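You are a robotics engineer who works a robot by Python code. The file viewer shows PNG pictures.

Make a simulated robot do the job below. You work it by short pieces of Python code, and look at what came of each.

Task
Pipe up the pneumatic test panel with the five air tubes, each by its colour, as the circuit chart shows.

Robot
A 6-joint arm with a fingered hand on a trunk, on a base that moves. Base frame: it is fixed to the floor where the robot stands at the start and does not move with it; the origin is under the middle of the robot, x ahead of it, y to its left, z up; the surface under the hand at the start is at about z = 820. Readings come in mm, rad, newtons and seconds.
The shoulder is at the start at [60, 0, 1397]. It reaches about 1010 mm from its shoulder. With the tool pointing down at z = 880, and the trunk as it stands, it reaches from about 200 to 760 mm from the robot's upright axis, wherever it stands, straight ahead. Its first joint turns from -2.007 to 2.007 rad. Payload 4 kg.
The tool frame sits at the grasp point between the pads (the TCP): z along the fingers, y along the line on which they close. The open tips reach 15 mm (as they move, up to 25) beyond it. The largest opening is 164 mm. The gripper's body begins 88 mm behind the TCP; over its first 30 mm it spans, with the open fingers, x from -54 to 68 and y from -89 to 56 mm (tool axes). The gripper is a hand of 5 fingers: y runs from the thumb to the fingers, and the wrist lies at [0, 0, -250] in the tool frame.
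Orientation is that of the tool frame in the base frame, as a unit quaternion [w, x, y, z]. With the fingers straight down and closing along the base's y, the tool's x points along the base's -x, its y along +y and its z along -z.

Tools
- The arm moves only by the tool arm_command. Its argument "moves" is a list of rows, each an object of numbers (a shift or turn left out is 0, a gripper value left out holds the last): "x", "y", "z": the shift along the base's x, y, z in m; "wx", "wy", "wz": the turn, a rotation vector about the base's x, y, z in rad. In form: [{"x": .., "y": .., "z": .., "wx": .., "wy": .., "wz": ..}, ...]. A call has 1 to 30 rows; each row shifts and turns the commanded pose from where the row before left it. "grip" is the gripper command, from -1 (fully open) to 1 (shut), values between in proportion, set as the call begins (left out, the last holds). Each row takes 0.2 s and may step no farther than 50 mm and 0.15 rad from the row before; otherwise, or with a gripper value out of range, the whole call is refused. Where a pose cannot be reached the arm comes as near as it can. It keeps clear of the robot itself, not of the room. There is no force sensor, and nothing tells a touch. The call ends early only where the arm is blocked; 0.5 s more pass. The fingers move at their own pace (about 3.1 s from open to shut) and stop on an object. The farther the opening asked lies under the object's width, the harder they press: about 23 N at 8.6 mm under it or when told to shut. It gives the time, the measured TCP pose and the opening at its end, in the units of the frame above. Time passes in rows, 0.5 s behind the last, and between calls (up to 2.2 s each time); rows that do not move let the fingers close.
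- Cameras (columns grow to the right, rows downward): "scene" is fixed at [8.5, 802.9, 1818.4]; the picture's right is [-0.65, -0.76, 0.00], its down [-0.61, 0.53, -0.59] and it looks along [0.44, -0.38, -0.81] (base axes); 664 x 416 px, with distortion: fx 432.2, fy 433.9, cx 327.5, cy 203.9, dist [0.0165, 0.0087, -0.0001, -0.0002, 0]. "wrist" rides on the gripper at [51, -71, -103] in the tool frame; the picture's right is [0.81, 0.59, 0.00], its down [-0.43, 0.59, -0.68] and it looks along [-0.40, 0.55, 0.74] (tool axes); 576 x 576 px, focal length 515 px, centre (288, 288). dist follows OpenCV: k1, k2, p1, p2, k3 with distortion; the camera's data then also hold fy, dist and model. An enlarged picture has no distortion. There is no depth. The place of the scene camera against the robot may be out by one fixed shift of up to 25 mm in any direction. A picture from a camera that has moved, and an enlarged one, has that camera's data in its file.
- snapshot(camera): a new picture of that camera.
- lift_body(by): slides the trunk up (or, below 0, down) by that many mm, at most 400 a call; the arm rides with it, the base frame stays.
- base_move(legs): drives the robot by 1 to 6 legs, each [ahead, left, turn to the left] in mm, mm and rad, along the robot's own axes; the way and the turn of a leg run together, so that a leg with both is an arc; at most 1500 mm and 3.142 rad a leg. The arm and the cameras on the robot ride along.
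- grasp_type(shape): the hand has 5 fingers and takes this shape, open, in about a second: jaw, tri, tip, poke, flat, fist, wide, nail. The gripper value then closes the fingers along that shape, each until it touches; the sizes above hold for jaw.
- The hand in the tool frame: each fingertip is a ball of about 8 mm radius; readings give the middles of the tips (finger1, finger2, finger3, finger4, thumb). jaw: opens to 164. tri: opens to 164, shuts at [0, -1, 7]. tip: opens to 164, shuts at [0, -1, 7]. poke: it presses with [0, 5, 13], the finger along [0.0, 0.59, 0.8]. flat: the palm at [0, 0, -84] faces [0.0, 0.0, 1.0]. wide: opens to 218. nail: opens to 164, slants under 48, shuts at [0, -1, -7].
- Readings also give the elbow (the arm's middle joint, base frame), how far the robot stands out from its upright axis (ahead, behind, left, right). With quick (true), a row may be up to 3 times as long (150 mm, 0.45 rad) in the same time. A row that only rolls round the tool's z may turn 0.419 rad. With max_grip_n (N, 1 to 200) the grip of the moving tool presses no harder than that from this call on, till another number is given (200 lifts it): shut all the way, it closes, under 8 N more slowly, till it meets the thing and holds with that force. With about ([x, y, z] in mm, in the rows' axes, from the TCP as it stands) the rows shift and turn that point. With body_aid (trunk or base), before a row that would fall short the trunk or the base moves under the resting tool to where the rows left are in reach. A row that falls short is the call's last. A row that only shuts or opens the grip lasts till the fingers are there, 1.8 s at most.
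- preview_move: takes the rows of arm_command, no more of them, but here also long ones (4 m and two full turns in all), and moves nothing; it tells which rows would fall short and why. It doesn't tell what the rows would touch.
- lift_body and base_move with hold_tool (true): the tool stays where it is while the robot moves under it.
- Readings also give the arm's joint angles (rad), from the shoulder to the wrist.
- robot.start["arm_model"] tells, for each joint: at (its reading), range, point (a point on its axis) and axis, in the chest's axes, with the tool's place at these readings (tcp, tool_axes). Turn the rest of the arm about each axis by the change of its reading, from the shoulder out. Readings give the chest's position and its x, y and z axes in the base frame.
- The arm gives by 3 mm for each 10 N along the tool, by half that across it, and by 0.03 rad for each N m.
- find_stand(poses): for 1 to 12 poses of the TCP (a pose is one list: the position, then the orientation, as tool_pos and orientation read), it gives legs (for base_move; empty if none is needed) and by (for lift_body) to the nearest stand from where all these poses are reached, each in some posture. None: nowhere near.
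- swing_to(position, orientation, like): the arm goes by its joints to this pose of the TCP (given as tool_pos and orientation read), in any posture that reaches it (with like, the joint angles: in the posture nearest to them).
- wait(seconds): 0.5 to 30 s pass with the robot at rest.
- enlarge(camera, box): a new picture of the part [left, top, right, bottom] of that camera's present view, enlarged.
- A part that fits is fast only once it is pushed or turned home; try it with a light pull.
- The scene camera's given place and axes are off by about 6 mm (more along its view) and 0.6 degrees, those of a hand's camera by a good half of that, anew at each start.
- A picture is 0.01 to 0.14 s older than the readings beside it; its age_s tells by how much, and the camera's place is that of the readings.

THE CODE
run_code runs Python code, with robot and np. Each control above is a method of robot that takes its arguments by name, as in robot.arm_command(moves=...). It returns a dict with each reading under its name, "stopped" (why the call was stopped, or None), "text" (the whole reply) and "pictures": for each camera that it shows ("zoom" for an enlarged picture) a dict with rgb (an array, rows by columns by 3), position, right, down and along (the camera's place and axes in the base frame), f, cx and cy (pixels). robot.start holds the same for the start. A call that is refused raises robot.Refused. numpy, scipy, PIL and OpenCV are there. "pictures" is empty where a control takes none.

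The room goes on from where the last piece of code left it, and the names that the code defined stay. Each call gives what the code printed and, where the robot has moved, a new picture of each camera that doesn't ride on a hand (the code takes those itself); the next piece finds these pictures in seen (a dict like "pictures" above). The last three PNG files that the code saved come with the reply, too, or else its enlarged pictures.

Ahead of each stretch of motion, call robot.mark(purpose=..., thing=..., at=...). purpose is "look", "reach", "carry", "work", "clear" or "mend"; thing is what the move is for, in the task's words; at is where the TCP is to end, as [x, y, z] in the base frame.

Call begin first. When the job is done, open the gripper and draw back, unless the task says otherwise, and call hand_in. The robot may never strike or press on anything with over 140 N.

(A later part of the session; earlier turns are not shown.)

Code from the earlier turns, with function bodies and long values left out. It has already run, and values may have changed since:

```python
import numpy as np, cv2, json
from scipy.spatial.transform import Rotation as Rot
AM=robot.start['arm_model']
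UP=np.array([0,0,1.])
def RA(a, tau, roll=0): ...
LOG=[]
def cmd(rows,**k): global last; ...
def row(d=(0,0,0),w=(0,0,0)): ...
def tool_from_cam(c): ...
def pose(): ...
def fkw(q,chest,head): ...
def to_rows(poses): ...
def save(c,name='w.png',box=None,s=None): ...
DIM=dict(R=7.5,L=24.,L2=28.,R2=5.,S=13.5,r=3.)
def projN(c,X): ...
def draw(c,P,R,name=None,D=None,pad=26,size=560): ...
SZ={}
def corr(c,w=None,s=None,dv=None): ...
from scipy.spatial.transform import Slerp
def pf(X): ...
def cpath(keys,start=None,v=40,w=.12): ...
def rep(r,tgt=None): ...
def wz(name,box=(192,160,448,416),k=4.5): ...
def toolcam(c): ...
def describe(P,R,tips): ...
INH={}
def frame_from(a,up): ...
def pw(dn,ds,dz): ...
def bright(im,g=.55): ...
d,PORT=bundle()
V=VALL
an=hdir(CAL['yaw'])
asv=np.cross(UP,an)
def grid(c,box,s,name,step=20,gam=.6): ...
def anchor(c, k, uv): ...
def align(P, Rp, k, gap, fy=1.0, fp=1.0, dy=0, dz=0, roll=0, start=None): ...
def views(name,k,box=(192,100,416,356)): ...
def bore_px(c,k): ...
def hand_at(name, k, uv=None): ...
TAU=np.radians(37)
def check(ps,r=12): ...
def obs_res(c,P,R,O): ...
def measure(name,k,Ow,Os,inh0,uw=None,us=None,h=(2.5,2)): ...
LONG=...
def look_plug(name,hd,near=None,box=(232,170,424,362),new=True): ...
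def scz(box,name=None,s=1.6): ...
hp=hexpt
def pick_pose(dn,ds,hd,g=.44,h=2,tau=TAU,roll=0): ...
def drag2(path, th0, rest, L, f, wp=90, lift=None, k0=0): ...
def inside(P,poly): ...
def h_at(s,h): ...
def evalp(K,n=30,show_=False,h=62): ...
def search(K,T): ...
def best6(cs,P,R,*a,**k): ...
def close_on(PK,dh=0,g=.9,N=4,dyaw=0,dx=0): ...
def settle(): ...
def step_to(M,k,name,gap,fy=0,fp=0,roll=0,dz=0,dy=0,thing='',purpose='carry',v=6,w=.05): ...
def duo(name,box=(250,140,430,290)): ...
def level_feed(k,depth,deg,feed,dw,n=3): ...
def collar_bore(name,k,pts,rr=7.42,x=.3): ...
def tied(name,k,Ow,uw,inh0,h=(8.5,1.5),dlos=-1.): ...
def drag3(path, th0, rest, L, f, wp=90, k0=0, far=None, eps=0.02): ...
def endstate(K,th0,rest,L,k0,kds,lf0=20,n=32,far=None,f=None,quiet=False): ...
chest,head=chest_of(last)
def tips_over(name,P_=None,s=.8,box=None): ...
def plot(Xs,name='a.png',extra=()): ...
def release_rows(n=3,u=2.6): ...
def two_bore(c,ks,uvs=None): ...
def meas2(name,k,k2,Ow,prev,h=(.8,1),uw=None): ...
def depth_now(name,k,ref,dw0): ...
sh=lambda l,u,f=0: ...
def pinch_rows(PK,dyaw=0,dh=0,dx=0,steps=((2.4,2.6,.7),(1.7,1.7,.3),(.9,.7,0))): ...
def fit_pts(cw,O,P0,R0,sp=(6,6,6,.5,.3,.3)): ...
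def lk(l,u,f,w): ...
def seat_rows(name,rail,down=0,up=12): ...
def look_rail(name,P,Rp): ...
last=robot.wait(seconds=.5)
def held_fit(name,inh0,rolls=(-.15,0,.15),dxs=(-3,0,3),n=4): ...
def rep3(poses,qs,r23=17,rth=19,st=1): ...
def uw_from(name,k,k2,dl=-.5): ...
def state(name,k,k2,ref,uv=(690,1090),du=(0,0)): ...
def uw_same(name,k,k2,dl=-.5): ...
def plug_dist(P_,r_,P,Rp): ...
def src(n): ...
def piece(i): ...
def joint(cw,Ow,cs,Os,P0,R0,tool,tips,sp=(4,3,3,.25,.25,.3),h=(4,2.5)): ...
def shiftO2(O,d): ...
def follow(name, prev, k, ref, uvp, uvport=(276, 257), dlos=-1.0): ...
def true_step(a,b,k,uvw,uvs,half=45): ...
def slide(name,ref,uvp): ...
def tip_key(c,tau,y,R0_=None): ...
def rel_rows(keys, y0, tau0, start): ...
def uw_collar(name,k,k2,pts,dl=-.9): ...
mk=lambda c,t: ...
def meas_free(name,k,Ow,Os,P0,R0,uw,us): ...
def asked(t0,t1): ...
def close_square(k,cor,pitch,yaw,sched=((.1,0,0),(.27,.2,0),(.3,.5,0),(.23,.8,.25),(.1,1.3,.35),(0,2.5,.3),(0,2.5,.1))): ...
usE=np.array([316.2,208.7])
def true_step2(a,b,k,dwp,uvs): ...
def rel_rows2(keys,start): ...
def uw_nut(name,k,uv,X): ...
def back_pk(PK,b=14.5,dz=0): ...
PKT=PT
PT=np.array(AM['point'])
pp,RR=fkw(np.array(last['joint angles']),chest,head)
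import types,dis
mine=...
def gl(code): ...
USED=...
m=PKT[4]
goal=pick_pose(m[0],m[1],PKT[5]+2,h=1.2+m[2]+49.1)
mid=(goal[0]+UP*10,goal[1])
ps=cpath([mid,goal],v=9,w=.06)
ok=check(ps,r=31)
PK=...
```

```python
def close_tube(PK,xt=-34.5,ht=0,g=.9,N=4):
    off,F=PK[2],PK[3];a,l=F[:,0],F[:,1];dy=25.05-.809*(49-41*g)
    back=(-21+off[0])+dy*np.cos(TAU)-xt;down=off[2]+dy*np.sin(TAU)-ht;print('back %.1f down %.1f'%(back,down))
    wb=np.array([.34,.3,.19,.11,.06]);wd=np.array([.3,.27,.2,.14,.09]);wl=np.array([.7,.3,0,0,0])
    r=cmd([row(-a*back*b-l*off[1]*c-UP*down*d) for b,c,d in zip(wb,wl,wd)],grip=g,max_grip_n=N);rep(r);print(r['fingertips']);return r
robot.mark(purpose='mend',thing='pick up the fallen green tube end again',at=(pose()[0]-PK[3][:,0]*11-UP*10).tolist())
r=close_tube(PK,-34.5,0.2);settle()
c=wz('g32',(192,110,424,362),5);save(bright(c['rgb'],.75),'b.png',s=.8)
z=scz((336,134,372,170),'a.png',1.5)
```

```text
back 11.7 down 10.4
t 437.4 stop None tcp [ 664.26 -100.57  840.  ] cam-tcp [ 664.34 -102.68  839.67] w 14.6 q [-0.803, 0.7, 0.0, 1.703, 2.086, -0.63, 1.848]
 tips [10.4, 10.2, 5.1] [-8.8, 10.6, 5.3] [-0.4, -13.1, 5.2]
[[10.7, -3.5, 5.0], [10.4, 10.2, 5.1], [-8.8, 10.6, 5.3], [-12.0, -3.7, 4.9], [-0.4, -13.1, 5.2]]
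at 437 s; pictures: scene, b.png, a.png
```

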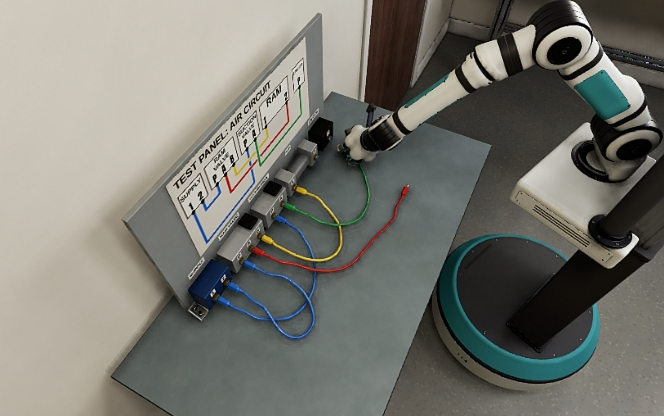

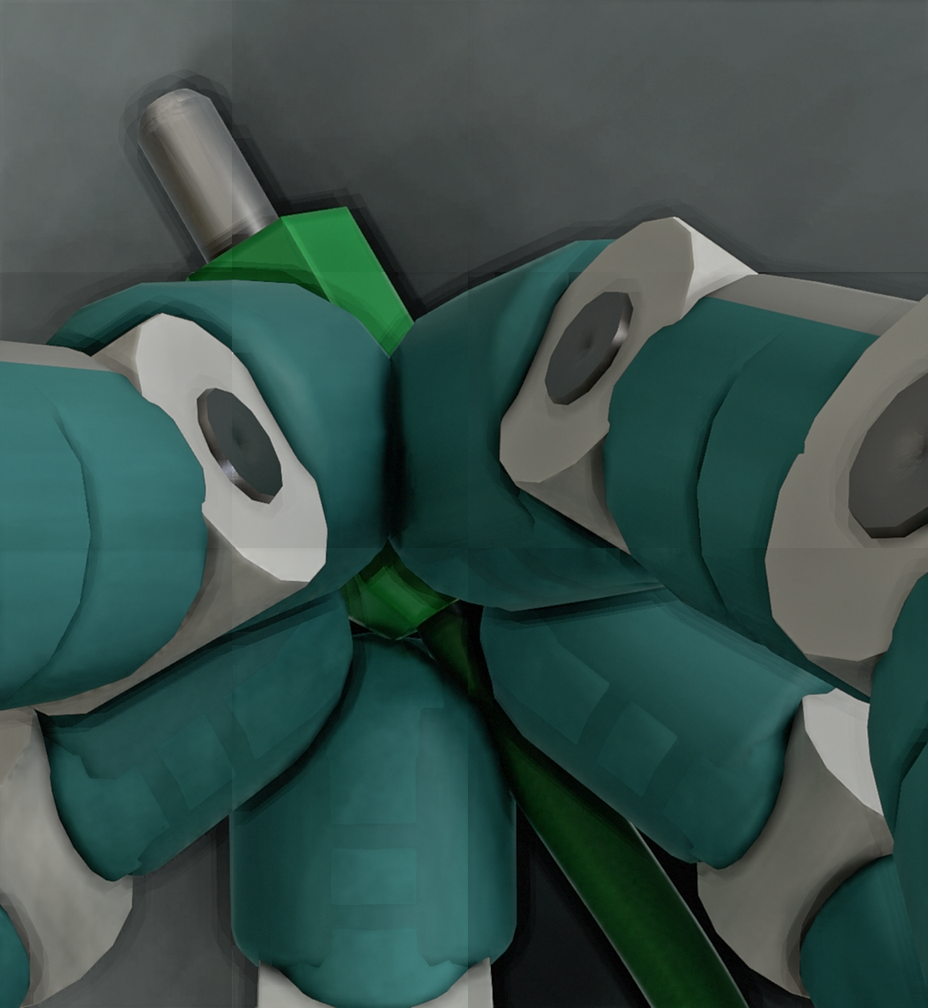

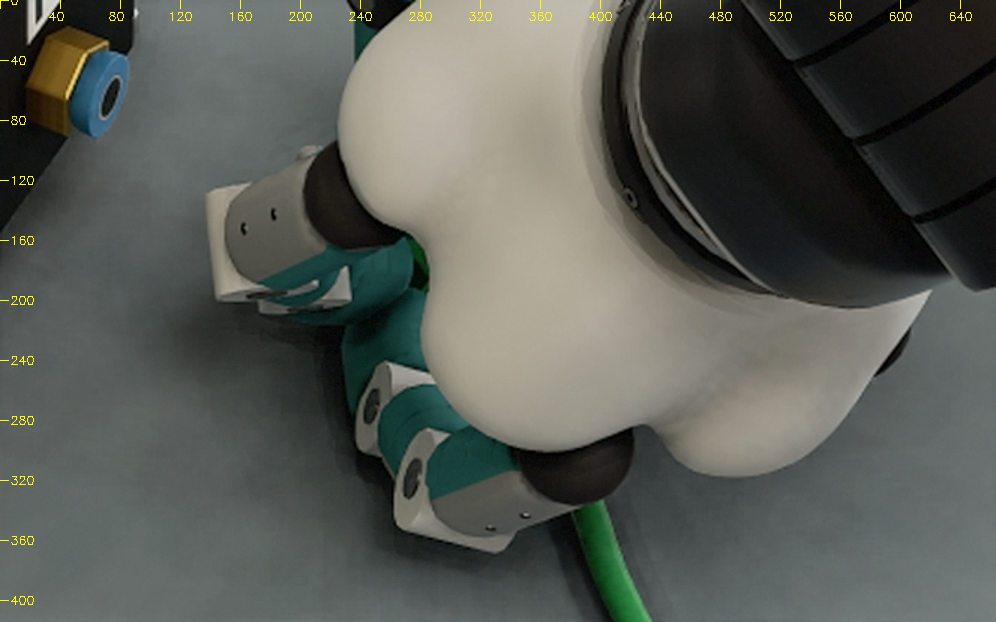

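```python
cw=corr(V['g32']);o=best6([cw],PK[0],PK[1],n=3,sp=(1,1,.5,.05,.02,.03));p,R=tool_from_cam(V['g32']);print(o[0],pf(o[1]),pf(PK[0]));INH['g32']=(R.T@(o[1]-p),R.T@o[2]);describe(*INH['g32'],V['g32']['tips']);save(draw(cw,o[1],o[2],size=700,pad=28),'a.png')
robot.mark(purpose='mend',thing='lift the green tube end',at=(pose()[0]+UP*17).tolist())
r=cmd([row(UP*d) for d in(2,3,4,4,4)]);rep(r);print(r['fingertips']);settle()
c=wz('g33',(192,110,424,362),5);save(bright(c['rgb'],.75),'b.png',s=.8)
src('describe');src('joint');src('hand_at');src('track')
```

```text
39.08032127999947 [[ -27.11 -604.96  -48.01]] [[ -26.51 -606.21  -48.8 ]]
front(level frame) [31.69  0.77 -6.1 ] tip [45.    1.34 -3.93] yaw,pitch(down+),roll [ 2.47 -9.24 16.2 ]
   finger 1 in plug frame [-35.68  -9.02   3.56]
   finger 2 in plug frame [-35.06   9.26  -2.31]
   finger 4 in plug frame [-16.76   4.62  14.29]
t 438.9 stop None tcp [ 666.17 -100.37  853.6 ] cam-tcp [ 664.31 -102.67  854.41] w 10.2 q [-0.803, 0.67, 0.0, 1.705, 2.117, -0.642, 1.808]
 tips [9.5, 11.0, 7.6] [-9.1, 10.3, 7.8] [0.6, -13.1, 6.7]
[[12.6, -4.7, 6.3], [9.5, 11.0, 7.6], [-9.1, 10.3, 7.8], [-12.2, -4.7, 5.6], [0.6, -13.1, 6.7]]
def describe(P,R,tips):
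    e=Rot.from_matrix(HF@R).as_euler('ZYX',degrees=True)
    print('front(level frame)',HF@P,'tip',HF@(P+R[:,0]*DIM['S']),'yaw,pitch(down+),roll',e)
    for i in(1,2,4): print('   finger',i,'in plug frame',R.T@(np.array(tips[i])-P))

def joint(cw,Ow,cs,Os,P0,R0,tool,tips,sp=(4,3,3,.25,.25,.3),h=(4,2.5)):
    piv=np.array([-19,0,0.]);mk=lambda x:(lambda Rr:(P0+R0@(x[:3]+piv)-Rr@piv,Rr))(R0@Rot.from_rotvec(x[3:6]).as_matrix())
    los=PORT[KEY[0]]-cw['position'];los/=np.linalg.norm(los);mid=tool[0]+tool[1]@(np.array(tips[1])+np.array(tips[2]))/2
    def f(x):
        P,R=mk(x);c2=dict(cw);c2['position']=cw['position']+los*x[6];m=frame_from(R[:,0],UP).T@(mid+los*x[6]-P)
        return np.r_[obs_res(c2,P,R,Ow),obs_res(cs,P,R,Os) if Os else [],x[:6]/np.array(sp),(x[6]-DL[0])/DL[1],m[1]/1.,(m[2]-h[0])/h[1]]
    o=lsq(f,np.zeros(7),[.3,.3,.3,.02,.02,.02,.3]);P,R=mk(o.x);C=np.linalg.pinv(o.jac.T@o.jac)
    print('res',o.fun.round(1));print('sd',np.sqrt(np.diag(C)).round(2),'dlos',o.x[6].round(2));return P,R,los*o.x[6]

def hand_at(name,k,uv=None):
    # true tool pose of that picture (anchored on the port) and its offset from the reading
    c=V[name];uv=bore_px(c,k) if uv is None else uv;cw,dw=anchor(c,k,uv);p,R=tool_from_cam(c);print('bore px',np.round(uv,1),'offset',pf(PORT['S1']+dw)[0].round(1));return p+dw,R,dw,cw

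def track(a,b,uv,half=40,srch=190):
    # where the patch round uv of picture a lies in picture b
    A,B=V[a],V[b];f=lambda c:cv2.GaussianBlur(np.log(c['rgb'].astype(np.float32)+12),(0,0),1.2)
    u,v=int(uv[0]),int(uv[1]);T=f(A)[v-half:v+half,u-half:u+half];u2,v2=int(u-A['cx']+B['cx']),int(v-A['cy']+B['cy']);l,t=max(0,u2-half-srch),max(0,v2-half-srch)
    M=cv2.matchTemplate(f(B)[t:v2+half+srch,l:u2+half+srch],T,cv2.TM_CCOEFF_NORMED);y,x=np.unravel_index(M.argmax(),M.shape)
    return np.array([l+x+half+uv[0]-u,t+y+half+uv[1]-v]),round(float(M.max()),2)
at 439 s; pictures: scene, a.png, b.png
```

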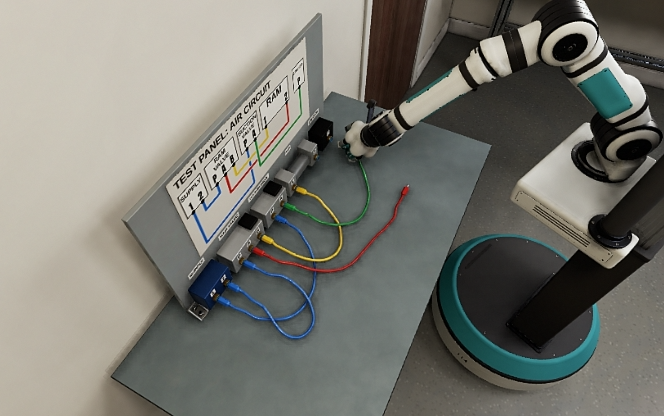

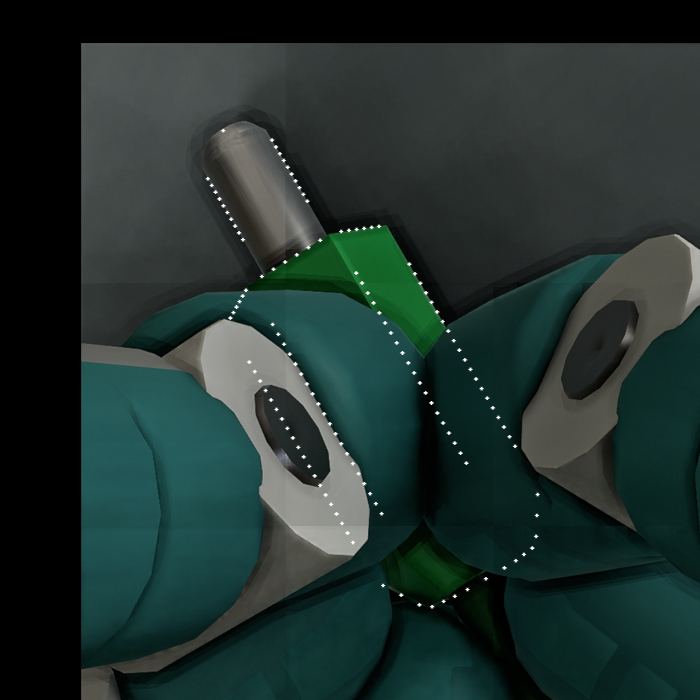

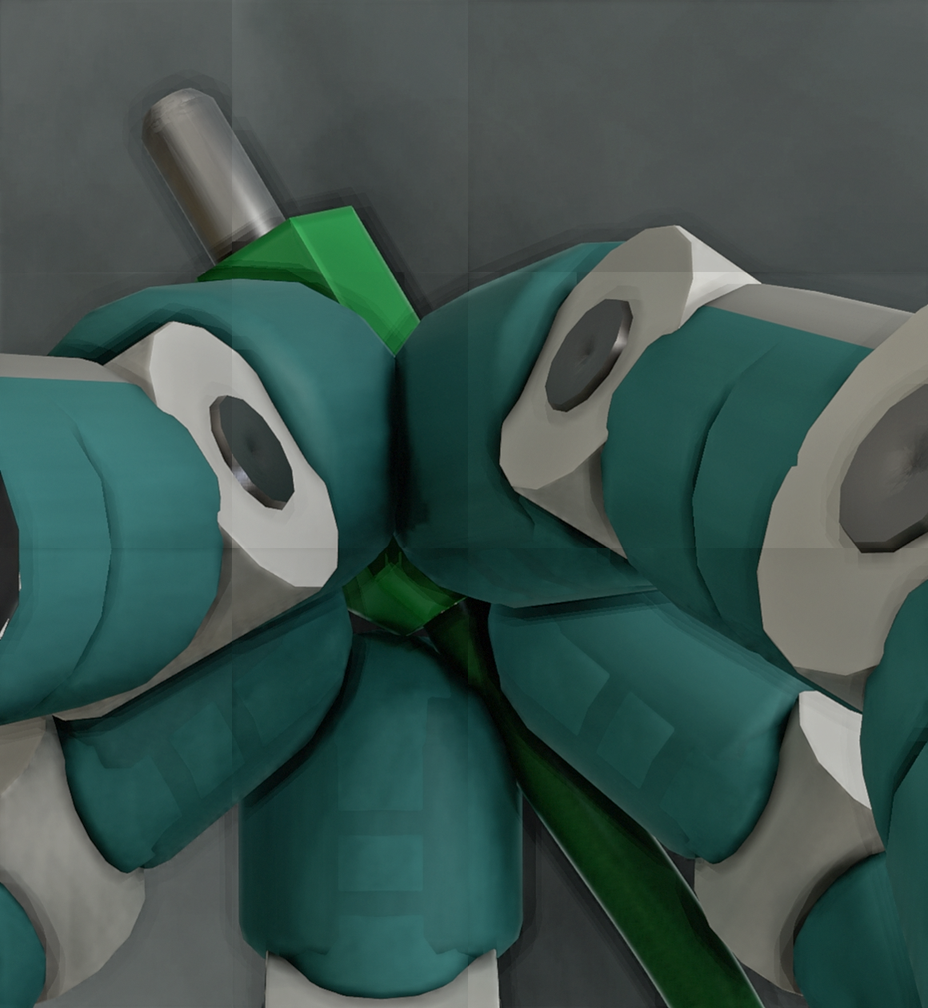

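```python
def fit_hand(name,ref,out='a.png',sp=(1,1,.7,.05,.04,.04)):
    cw=corr(V[name]);p,R=tool_from_cam(V[name]);o=best6([cw],p+R@INH[ref][0],R@INH[ref][1],n=4,sp=sp);INH[name]=(R.T@(o[1]-p),R.T@o[2])
    F=frame_from(o[2][:,0],UP);T=V[name]['tips']@R.T+p;e=Rot.from_matrix(frame_from(an,UP).T@o[2]).as_euler('ZYX',degrees=True)
    print('score',round(o[0]),'tip pf',pf(o[1]+o[2][:,0]*13.5).round(1),'hd,pitch(down+),roll',e.round(1),'tips (x,left,up)',[(F.T@(t-o[1])).round(1).tolist() for t in T]);save(draw(cw,o[1],o[2],size=700,pad=30),out);return o[1],o[2],p,R
P_,Rp_,p,R=fit_hand('g33','g32')
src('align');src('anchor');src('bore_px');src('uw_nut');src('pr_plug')
print(pf(PORT['E']),DIM)
```

```text
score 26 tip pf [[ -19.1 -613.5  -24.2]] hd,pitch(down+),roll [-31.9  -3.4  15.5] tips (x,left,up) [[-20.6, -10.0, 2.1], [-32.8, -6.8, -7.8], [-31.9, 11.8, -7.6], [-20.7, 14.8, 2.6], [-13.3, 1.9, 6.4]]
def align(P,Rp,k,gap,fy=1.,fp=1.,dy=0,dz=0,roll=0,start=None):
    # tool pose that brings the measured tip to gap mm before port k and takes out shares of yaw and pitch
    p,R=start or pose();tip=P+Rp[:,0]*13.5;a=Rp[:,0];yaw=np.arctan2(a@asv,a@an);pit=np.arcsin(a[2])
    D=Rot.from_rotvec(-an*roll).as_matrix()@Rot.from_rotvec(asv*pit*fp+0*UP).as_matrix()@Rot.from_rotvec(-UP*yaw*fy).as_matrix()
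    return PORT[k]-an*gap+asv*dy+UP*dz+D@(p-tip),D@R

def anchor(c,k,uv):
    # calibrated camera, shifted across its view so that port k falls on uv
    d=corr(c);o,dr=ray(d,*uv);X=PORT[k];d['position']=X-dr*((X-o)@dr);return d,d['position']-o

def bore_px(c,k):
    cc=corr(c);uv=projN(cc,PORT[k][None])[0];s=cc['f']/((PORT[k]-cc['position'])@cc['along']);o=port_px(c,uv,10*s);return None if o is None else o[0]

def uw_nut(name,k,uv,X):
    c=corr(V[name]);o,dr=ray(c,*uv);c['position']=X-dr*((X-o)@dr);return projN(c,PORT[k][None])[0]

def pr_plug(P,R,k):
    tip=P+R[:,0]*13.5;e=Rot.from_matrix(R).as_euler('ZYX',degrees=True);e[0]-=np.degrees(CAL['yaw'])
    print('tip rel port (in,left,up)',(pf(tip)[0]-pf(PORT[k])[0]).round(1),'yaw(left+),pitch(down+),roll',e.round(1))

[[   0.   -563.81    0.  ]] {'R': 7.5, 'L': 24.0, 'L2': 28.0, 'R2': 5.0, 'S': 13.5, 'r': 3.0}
at 439 s; pictures: a.png
```

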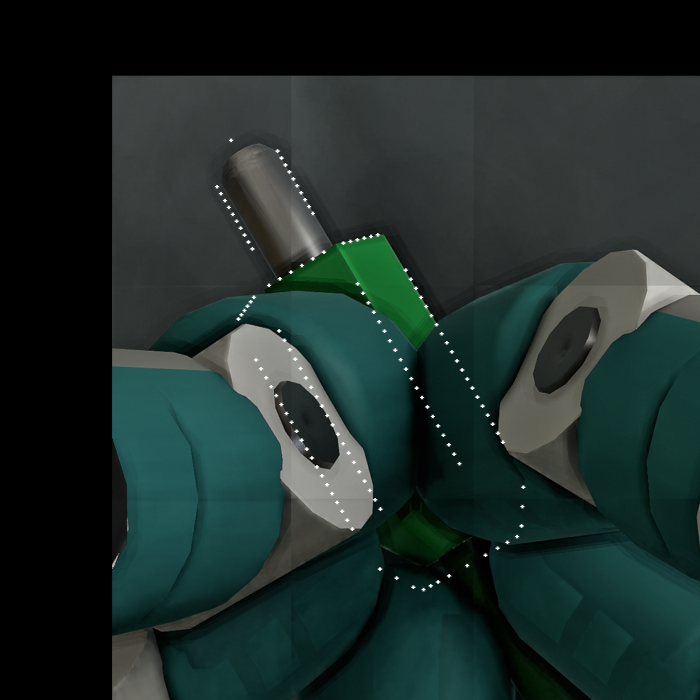

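```python
INH['g33']=INH['g32']
def held_pose(inh,k,gap,yaw=0,pitch=0,dy=0,dz=0,R0=None):
    p,R=pose();P=p+R@inh[0];Rp=R@inh[1];g=align(P,Rp,k,gap,1,1,dy=dy,dz=dz,start=(p,R));tip=PORT[k]-an*gap+asv*dy+UP*dz
    D=Rot.from_rotvec(UP*np.radians(yaw)+asv*np.radians(pitch)).as_matrix();return tip+D@(g[0]-tip),D@g[1]
goal=held_pose(INH['g32'],'E',7,yaw=1.5,pitch=0,dz=.5);p,R=pose()
S_=Slerp([0,1],Rot.from_matrix([R,goal[1]]));mid=((p+goal[0])/2-an*4+UP*5,S_(.5).as_matrix())
ps=cpath([mid,goal],v=10,w=.07);ok=check(ps,r=13)
print([pf(a+b@(INH['g32'][0]+INH['g32'][1][:,0]*13.5))[0].round(0).tolist() for a,b in ps])
print(Rot.from_matrix(frame_from(an,UP).T@goal[1]@RA([1,0,0],0).T).as_euler('ZYX',degrees=True))
```

```text
11 rows; j5 [np.float64(2.12), np.float64(2.08), np.float64(2.05), np.float64(2.1)] j6 [np.float64(-0.64), np.float64(-0.55), np.float64(-0.41), np.float64(-0.28)] end [-0.73  0.53  1.85  2.11 -0.26  1.31] err 0.0 min clear (np.float64(28.2), 'f4', 'E')
every row is in reach

[[-15.0, -612.0, -33.0], [-15.0, -610.0, -31.0], [-16.0, -606.0, -27.0], [-16.0, -600.0, -21.0], [-15.0, -594.0, -16.0], [-14.0, -588.0, -11.0], [-12.0, -582.0, -8.0], [-10.0, -577.0, -4.0], [-9.0, -570.0, -2.0], [-8.0, -566.0, -0.0], [-7.0, -564.0, 0.0]]
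[ -0.86 -37.76  -0.13]
at 439 s; pictures: scene
```

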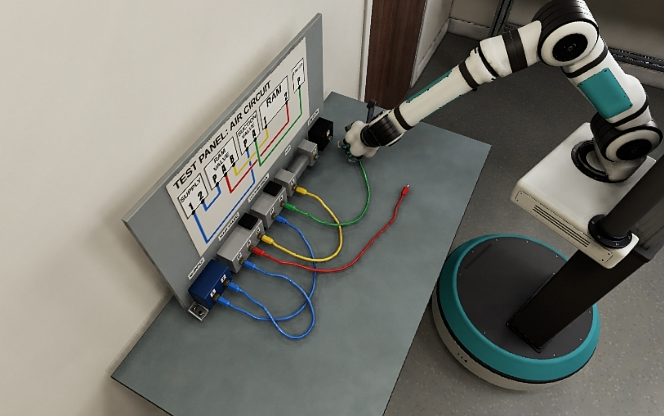

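```python
robot.mark(purpose='carry',thing='green tube to '+LONG['E'],at=goal[0].tolist())
r=cmd(to_rows(ps));rep(r,goal);print(r['fingertips']);settle()
c,z=views('g34','E',box=(176,60,420,364));save(bright(c['rgb'],.7),'a.png',s=.75);grid(z,(270,150,420,280),6.5,'b.png',10,.6);print('bores',bore_px(c,'E'),bore_px(z,'E'),c['rgb'].shape)
```

```text
t 441.6 stop None tcp [667.41 -75.86 887.5 ] cam-tcp [667.35 -78.32 889.53] w 6.9 q [-0.724, 0.52, 0.0, 1.859, 2.117, -0.265, 1.306]
 tips [7.9, 8.9, 7.7] [-7.6, 10.1, 7.1] [0.6, -13.1, 6.7]
 err [ 0.52 -0.5   1.51] rot(mrad) [-1.78  3.51 -1.82]
[[12.3, -4.7, 7.4], [7.9, 8.9, 7.7], [-7.6, 10.1, 7.1], [-12.6, -4.2, 6.6], [0.6, -13.1, 6.7]]
bores [253.64 260.94] [316.17 208.63] (1520, 1220, 3)
at 442 s; pictures: scene, a.png, b.png
```

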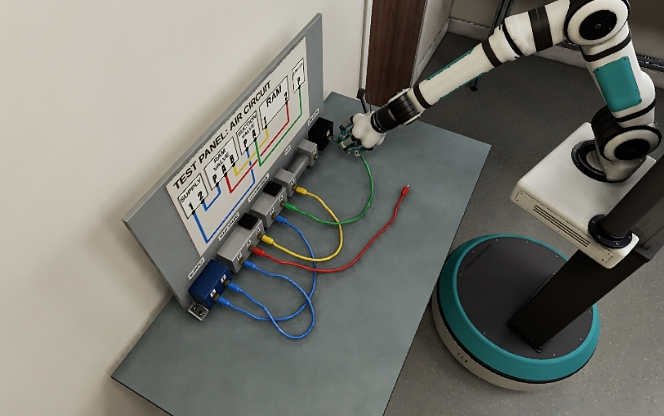

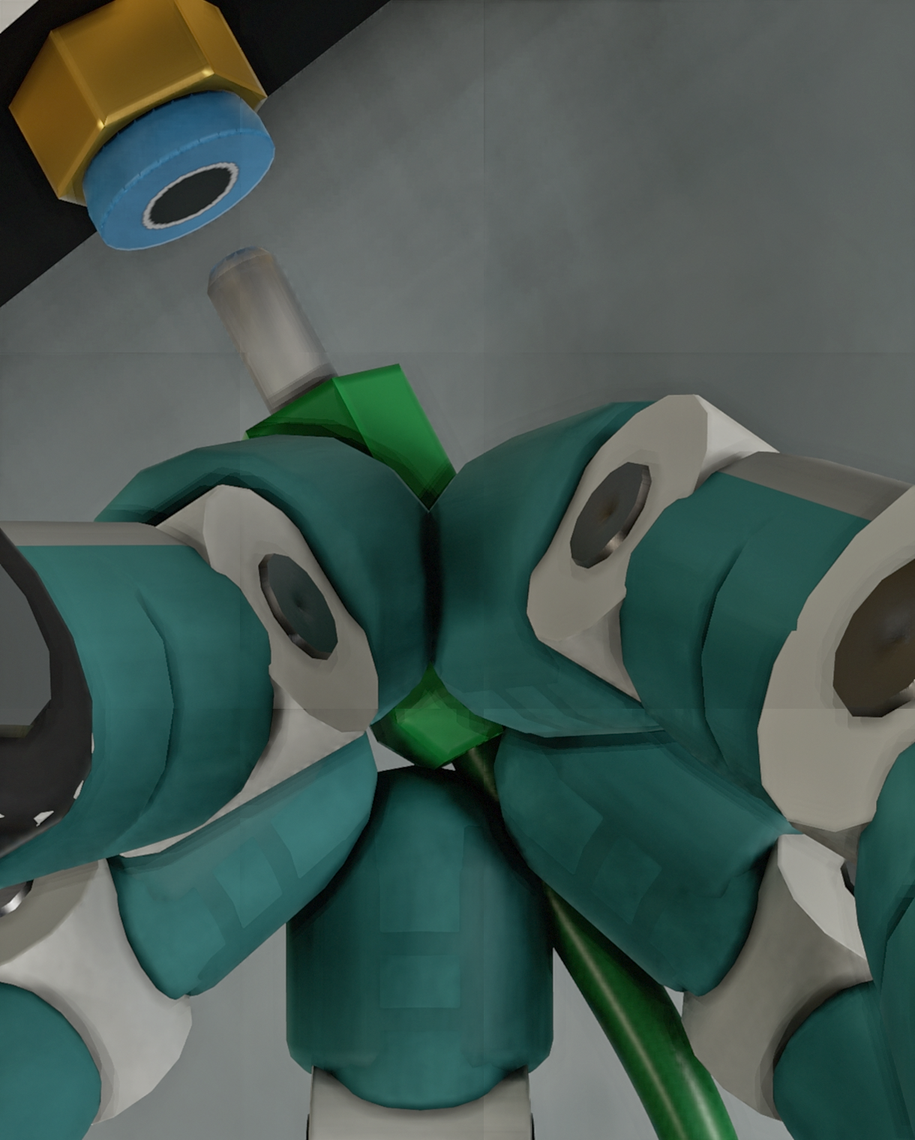

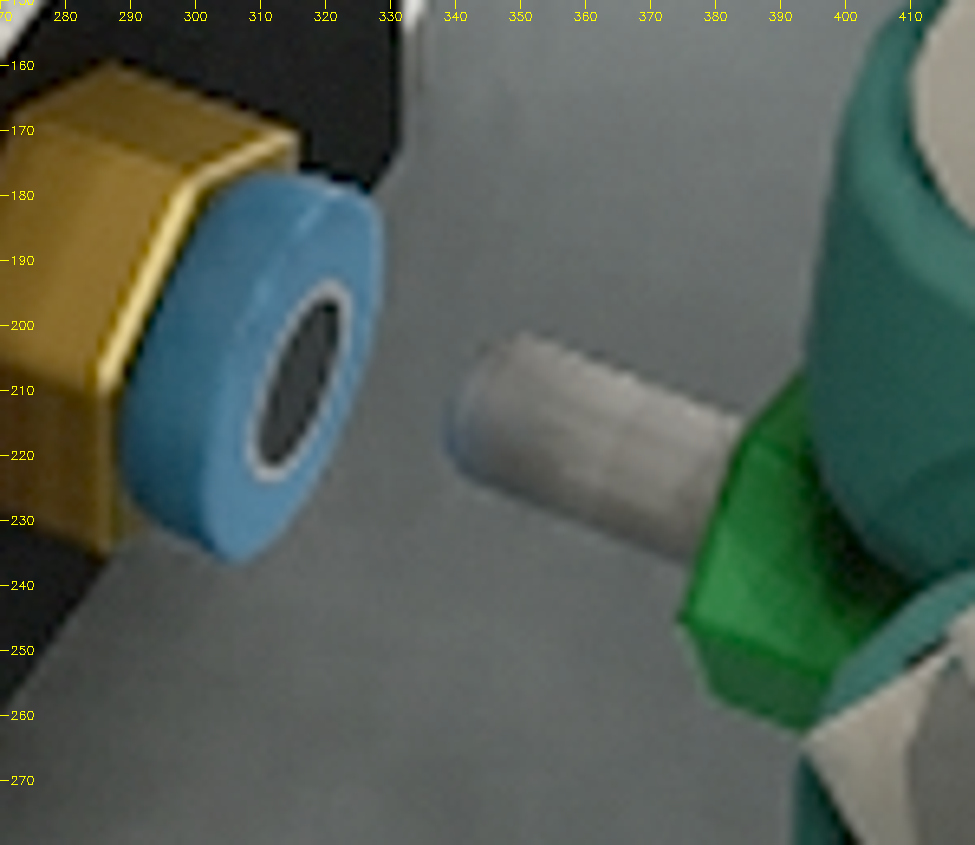

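```python
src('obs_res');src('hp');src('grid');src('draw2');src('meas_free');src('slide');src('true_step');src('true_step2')
grid(V['g34'],(230,280,660,720),2.2,'a.png',20,.7)
grid(V['g34'],(460,840,800,1200),2.4,'b.png',20,.7)
```

```text
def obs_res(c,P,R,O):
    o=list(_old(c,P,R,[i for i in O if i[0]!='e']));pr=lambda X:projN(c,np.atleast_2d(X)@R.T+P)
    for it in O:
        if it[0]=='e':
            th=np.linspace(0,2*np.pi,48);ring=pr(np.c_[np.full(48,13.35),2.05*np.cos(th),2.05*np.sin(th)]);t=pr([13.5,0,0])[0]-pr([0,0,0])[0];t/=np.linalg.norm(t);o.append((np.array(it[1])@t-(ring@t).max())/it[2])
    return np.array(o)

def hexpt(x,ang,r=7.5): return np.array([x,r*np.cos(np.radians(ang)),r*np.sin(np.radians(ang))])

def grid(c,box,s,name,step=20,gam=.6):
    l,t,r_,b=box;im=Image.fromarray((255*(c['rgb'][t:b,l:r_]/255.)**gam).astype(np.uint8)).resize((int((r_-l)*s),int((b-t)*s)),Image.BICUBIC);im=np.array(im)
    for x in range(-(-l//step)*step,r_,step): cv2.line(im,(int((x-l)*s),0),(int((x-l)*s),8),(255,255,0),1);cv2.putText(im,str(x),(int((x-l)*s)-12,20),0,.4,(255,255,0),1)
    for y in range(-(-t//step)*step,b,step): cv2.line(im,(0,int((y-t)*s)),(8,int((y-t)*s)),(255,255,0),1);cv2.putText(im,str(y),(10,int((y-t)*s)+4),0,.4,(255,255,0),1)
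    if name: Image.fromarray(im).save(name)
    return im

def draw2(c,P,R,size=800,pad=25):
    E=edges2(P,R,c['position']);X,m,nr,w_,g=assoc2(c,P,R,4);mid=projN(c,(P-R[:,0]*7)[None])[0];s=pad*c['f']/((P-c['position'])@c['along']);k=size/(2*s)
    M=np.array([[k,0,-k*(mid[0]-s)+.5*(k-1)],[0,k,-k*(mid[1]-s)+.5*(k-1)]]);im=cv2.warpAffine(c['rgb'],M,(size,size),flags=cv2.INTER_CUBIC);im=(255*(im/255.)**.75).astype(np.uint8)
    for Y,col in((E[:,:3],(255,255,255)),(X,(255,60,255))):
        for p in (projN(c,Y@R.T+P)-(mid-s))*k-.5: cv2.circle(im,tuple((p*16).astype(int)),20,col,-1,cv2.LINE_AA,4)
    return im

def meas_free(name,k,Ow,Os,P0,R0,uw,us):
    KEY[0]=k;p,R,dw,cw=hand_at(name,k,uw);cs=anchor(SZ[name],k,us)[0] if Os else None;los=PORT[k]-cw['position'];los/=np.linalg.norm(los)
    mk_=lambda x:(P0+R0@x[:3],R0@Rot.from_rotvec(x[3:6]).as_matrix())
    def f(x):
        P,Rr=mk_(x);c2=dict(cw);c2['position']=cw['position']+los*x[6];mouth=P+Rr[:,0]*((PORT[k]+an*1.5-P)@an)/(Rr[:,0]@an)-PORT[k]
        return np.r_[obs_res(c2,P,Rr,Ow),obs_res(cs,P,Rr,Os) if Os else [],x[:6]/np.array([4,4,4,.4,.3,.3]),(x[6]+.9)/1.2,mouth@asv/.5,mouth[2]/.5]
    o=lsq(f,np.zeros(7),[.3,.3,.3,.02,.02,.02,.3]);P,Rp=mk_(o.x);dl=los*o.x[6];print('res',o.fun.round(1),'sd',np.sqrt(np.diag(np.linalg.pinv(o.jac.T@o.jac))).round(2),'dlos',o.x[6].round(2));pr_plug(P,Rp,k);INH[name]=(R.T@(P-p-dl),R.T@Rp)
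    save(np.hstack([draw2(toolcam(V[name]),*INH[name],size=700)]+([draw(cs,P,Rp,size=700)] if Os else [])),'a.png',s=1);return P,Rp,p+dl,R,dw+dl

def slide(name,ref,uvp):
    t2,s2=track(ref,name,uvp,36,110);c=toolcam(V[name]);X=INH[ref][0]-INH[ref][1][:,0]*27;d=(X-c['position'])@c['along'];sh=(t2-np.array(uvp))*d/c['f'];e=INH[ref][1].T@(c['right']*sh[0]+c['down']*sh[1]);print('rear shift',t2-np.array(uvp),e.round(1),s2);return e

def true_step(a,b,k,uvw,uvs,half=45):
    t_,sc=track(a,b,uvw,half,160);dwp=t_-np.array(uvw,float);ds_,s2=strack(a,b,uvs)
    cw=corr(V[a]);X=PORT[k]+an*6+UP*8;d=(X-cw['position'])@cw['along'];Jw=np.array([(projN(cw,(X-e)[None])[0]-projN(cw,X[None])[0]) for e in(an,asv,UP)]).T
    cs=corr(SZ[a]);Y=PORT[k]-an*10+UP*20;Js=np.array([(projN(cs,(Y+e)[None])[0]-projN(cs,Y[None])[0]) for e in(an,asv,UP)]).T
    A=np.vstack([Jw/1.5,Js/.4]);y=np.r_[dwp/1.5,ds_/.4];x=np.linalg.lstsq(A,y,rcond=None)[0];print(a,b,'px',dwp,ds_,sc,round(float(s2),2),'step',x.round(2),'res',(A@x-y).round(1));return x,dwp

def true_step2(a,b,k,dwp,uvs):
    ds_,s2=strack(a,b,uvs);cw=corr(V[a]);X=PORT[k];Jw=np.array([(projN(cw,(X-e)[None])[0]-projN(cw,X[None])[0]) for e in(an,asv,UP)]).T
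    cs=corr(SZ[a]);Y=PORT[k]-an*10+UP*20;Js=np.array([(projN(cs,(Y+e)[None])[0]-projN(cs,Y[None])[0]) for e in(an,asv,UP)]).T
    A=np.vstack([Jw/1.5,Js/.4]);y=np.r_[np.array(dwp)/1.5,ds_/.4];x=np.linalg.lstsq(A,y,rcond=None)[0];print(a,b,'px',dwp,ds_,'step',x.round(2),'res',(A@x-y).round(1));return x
at 442 s; pictures: a.png, b.png
```

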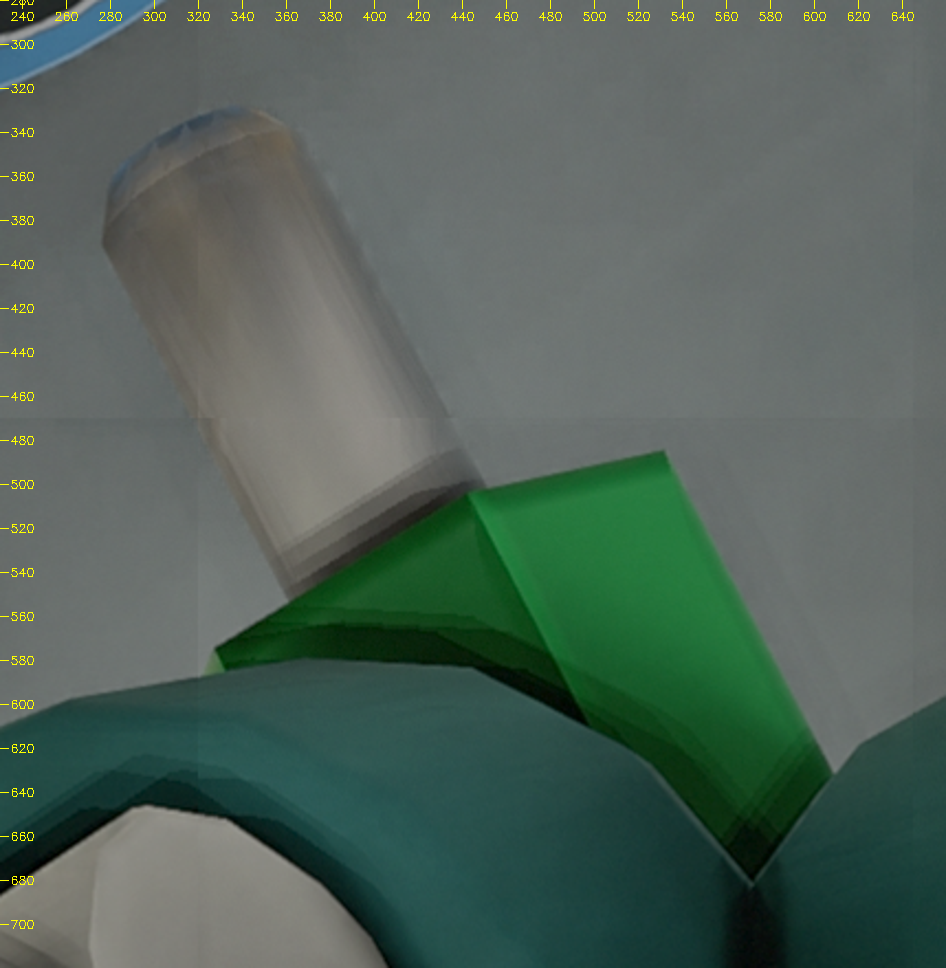

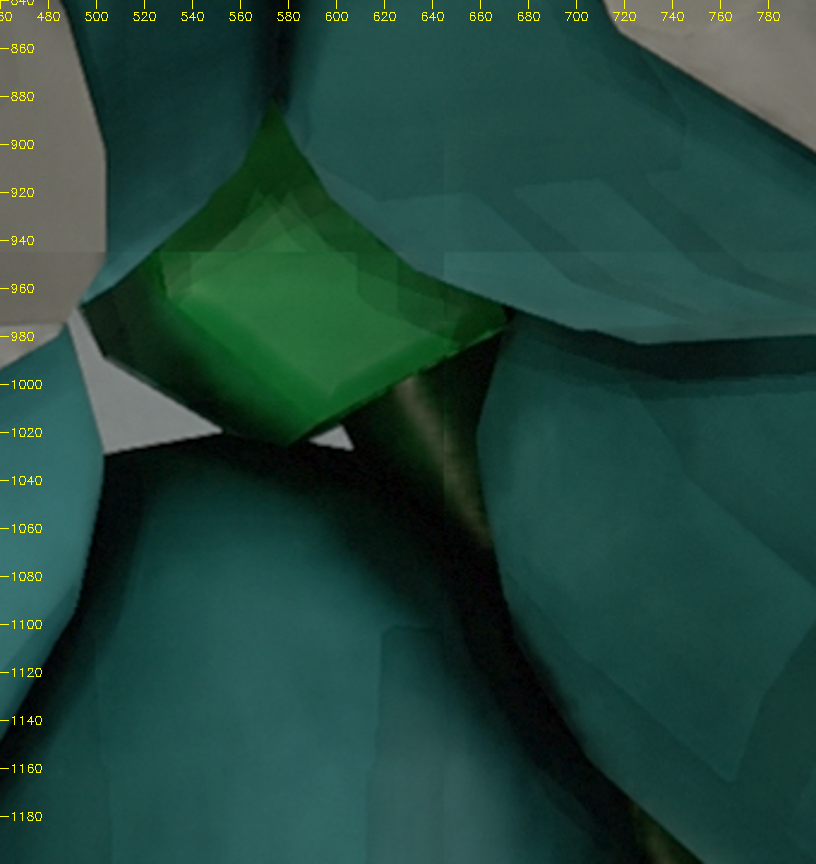

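```python
c=toolcam(V['g34']);P0,R0=INH['g32']
for x_,r_ in((0,7.5),(-24,7.5),(-28,5)):
    print(x_,[(a_,projN(c,(P0+R0@hp(x_,a_,r_))[None])[0].round(0).tolist()) for a_ in range(0,360,60)])
cs=anchor(SZ['g34'],'E',usE)[0];p,R,dw,cw=hand_at('g34','E')
for x_,r_ in((0,7.5),):
    print(x_,[(a_,projN(cs,(p+R@(P0+R0@hp(x_,a_,r_)))[None])[0].round(0).tolist()) for a_ in range(0,360,60)])
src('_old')
grid(SZ['g34'],(330,190,410,275),11,'b.png',5,.7);
```

```text
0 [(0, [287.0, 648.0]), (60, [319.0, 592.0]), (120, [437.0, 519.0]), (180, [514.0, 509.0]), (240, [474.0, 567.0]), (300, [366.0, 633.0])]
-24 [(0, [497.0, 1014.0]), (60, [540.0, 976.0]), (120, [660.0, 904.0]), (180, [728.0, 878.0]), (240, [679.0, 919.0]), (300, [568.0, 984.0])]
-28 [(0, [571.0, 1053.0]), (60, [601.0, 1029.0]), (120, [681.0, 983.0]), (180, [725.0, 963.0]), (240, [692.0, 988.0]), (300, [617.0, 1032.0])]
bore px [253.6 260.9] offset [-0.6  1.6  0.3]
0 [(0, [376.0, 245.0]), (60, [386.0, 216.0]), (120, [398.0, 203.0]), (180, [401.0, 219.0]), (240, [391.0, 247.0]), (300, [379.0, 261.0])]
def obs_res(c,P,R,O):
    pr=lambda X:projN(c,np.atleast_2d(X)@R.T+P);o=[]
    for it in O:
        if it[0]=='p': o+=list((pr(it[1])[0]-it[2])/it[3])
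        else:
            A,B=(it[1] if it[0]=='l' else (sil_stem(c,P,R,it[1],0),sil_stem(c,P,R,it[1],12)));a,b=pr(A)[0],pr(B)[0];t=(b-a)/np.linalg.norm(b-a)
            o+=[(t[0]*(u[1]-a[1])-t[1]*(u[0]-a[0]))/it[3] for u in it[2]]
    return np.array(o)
at 442 s; pictures: b.png
```

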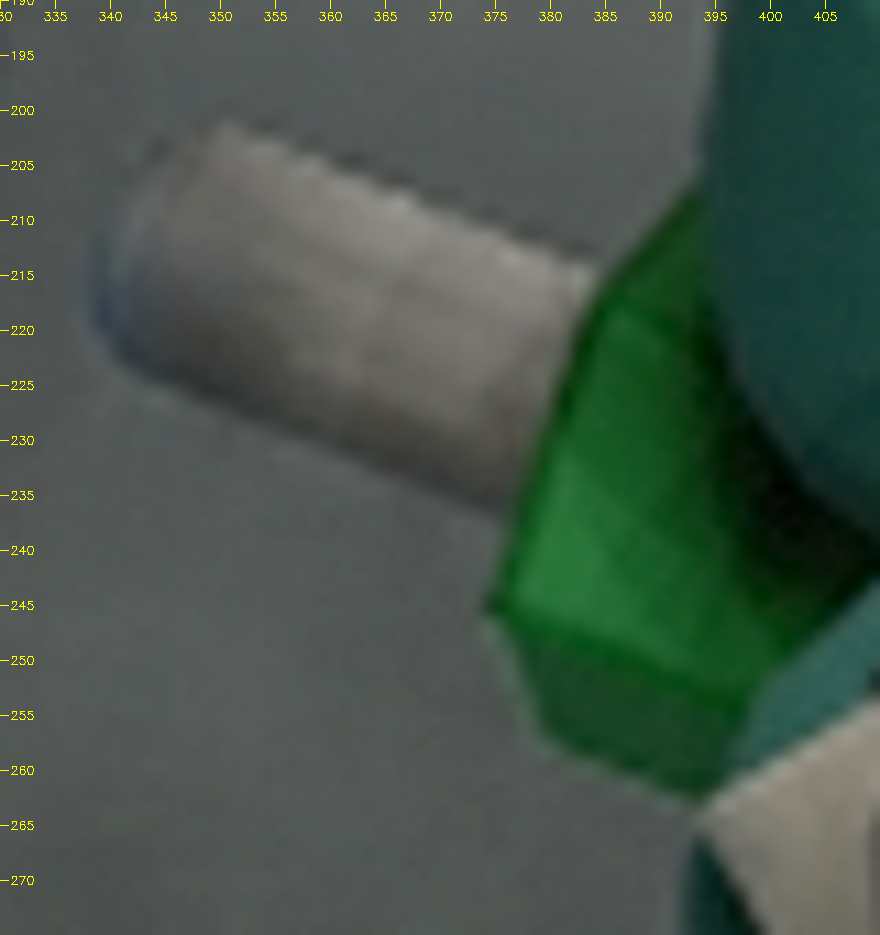

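```python
def sided(c,P,R,uvs,sg):
    return ('s',min((1,-1),key=lambda s:np.abs(obs_res(c,P,R,[('s',s,uvs,1)])).sum()),uvs,sg)
p,R,dw,cw=hand_at('g34','E');Pw,Rw=p+R@P0,R@R0
Ow=[('p',hp(0,60),(328,574),2),('p',hp(0,120),(444,503),2),('p',hp(0,180),(532,485),2),('l',(hp(0,120),hp(-24,120)),[(497,609)],2),('l',(hp(0,180),hp(-24,180)),[(608,631)],2),('p',hp(-28,0,5),(581,1025),4),('p',hp(-24,0),(503,989),4),
 sided(cw,Pw,Rw,[(277,391),(361,551)],2),sided(cw,Pw,Rw,[(368,344),(450,500)],2.5),('e',(312,335),3)]
Os=[('p',hp(0,0),(374.3,245.3),.8),('p',hp(0,60),(384.3,215.6),.8),sided(cs,Pw,Rw,[(351,200.8),(383,214)],.6),sided(cs,Pw,Rw,[(343,224.3),(375,237)],.6),('e',(338.6,213),.8),('l',(hp(0,0),hp(-24,0)),[(397,254)],.8)]
print([o[1] for o in Ow+Os if o[0]=='s'])
M=measure('g34','E',Ow,Os,INH['g32'],us=usE,h=(4,5))
T=V['g34']['tips']@M[3].T+M[2];F=frame_from(M[1][:,0],UP);print([(F.T@(t-M[0])).round(1).tolist() for t in T])
```

```text
bore px [253.6 260.9] offset [-0.6  1.6  0.3]
[-1, 1, 1, -1]
bore px [253.6 260.9] offset [-0.6  1.6  0.3]
res [ 0.2 -0.  -0.4  0.2 -0.1 -0.2  0.9  0.5 -1.9  0.8  0.2 -0.6  0.8  0.7 -0.5 -0.6 -0.6  1.3  0.1  0.1  1.5  0.6 -0.4 -0.3 -0.5  0.1 -0.5  0.1 -0.3 -0.2 -0.6
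 -0.  -0.1  0.1  0.1 -0.4]
sd [0.09 0.08 0.23 0.01 0.01 0.   0.5 ] dlos -1.65
tip rel port (in,left,up) [-6.5 -1.1  1.5] yaw(left+),pitch(down+),roll [-1.1  0.   8.2]
front(level frame) [33.21 -0.21 -8.11] tip [46.53 -0.21 -5.9 ] yaw,pitch(down+),roll [-0.02 -9.41  8.46]
   finger 1 in plug frame [-33.79  -7.34   3.01]
   finger 2 in plug frame [-35.12   7.95   0.48]
   finger 4 in plug frame [-16.97   1.98  16.  ]
[[-23.2, -12.1, 10.5], [-33.8, -7.7, 1.9], [-35.1, 7.8, 1.6], [-24.1, 12.8, 10.7], [-17.0, -0.3, 16.1]]
at 442 s; pictures: a.png
```

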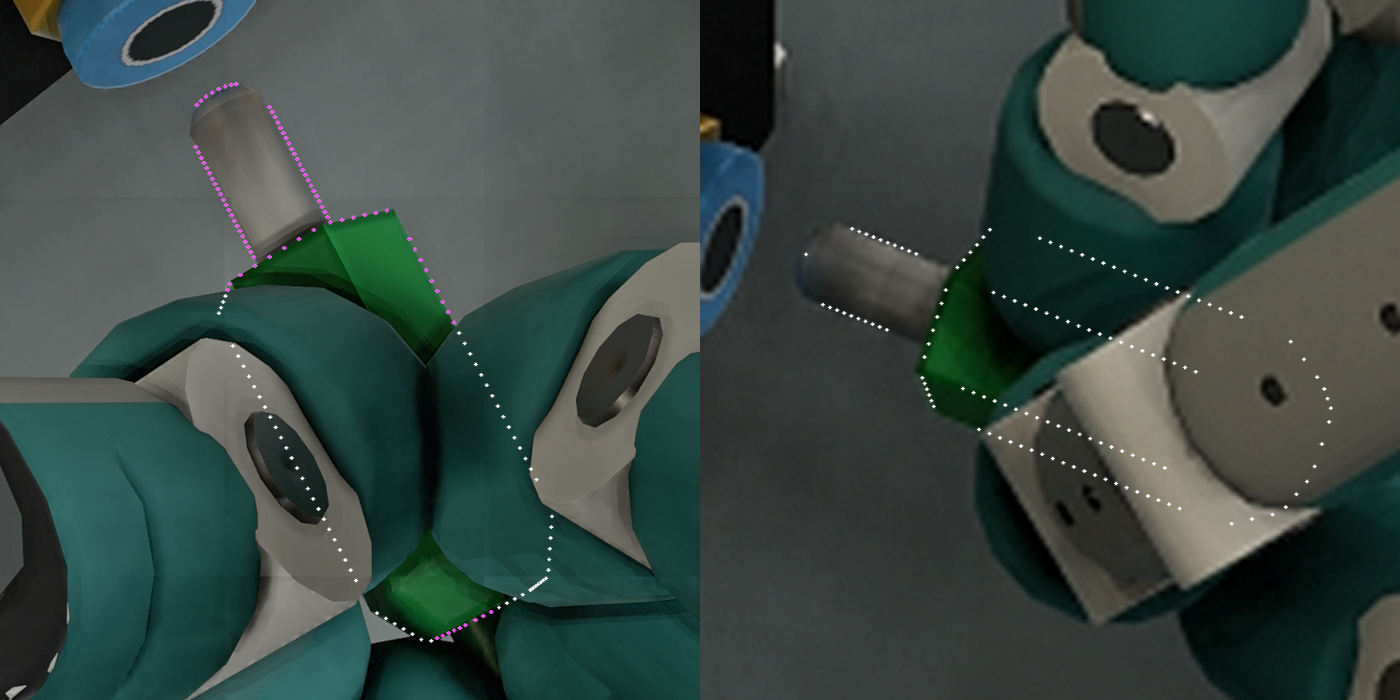

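```python
BX=(176,60,420,364)
def step2(M,k,name,gap,fy=1,fp=1,dz=0,dy=0,thing='',purpose='carry',v=4,w=.05):
    P,Rp,p,R,dw=M;g=align(P,Rp,k,gap,fy,fp,dy=dy,dz=dz,start=(p,R));d=g[0]-p;rv=Rot.from_matrix(g[1]@R.T).as_rotvec();n=int(max(2,np.ceil(np.linalg.norm(d)/v*1.5),np.ceil(np.linalg.norm(rv)/w)))
    wt=np.sin((np.arange(n)+.5)/n*np.pi)**.5;wt/=wt.sum();rows=[row(d*x,rv*x) for x in wt];t=robot.preview_move(moves=rows)['text']
    if not t.startswith('every'): print(t);return
    robot.mark(purpose=purpose,thing=thing+' to '+LONG[k],at=g[0].tolist());r=cmd(rows);print('asked',pf(PORT['S1']+d)[0].round(1),r['fingertips'],r['grip_width']);settle();look2(name,k)
def look2(name,k):
    c,z=views(name,k,box=BX);grid(c,(150,150,700,720),1.75,'a.png',20,.7);grid(z,(280,165,400,275),8,'b.png',5,.7);print('bores',bore_px(c,k),bore_px(z,k))
step2(M,'E','g35',1.5,thing='green tube')
```

```text
asked [ 5.   0.3 -1.5] [[12.3, -4.7, 7.4], [7.9, 8.9, 7.7], [-7.6, 10.1, 7.1], [-12.6, -4.2, 6.6], [0.6, -13.1, 6.7]] 7.3
bores [280.48 323.24] None
at 442 s; pictures: scene, a.png, b.png
```

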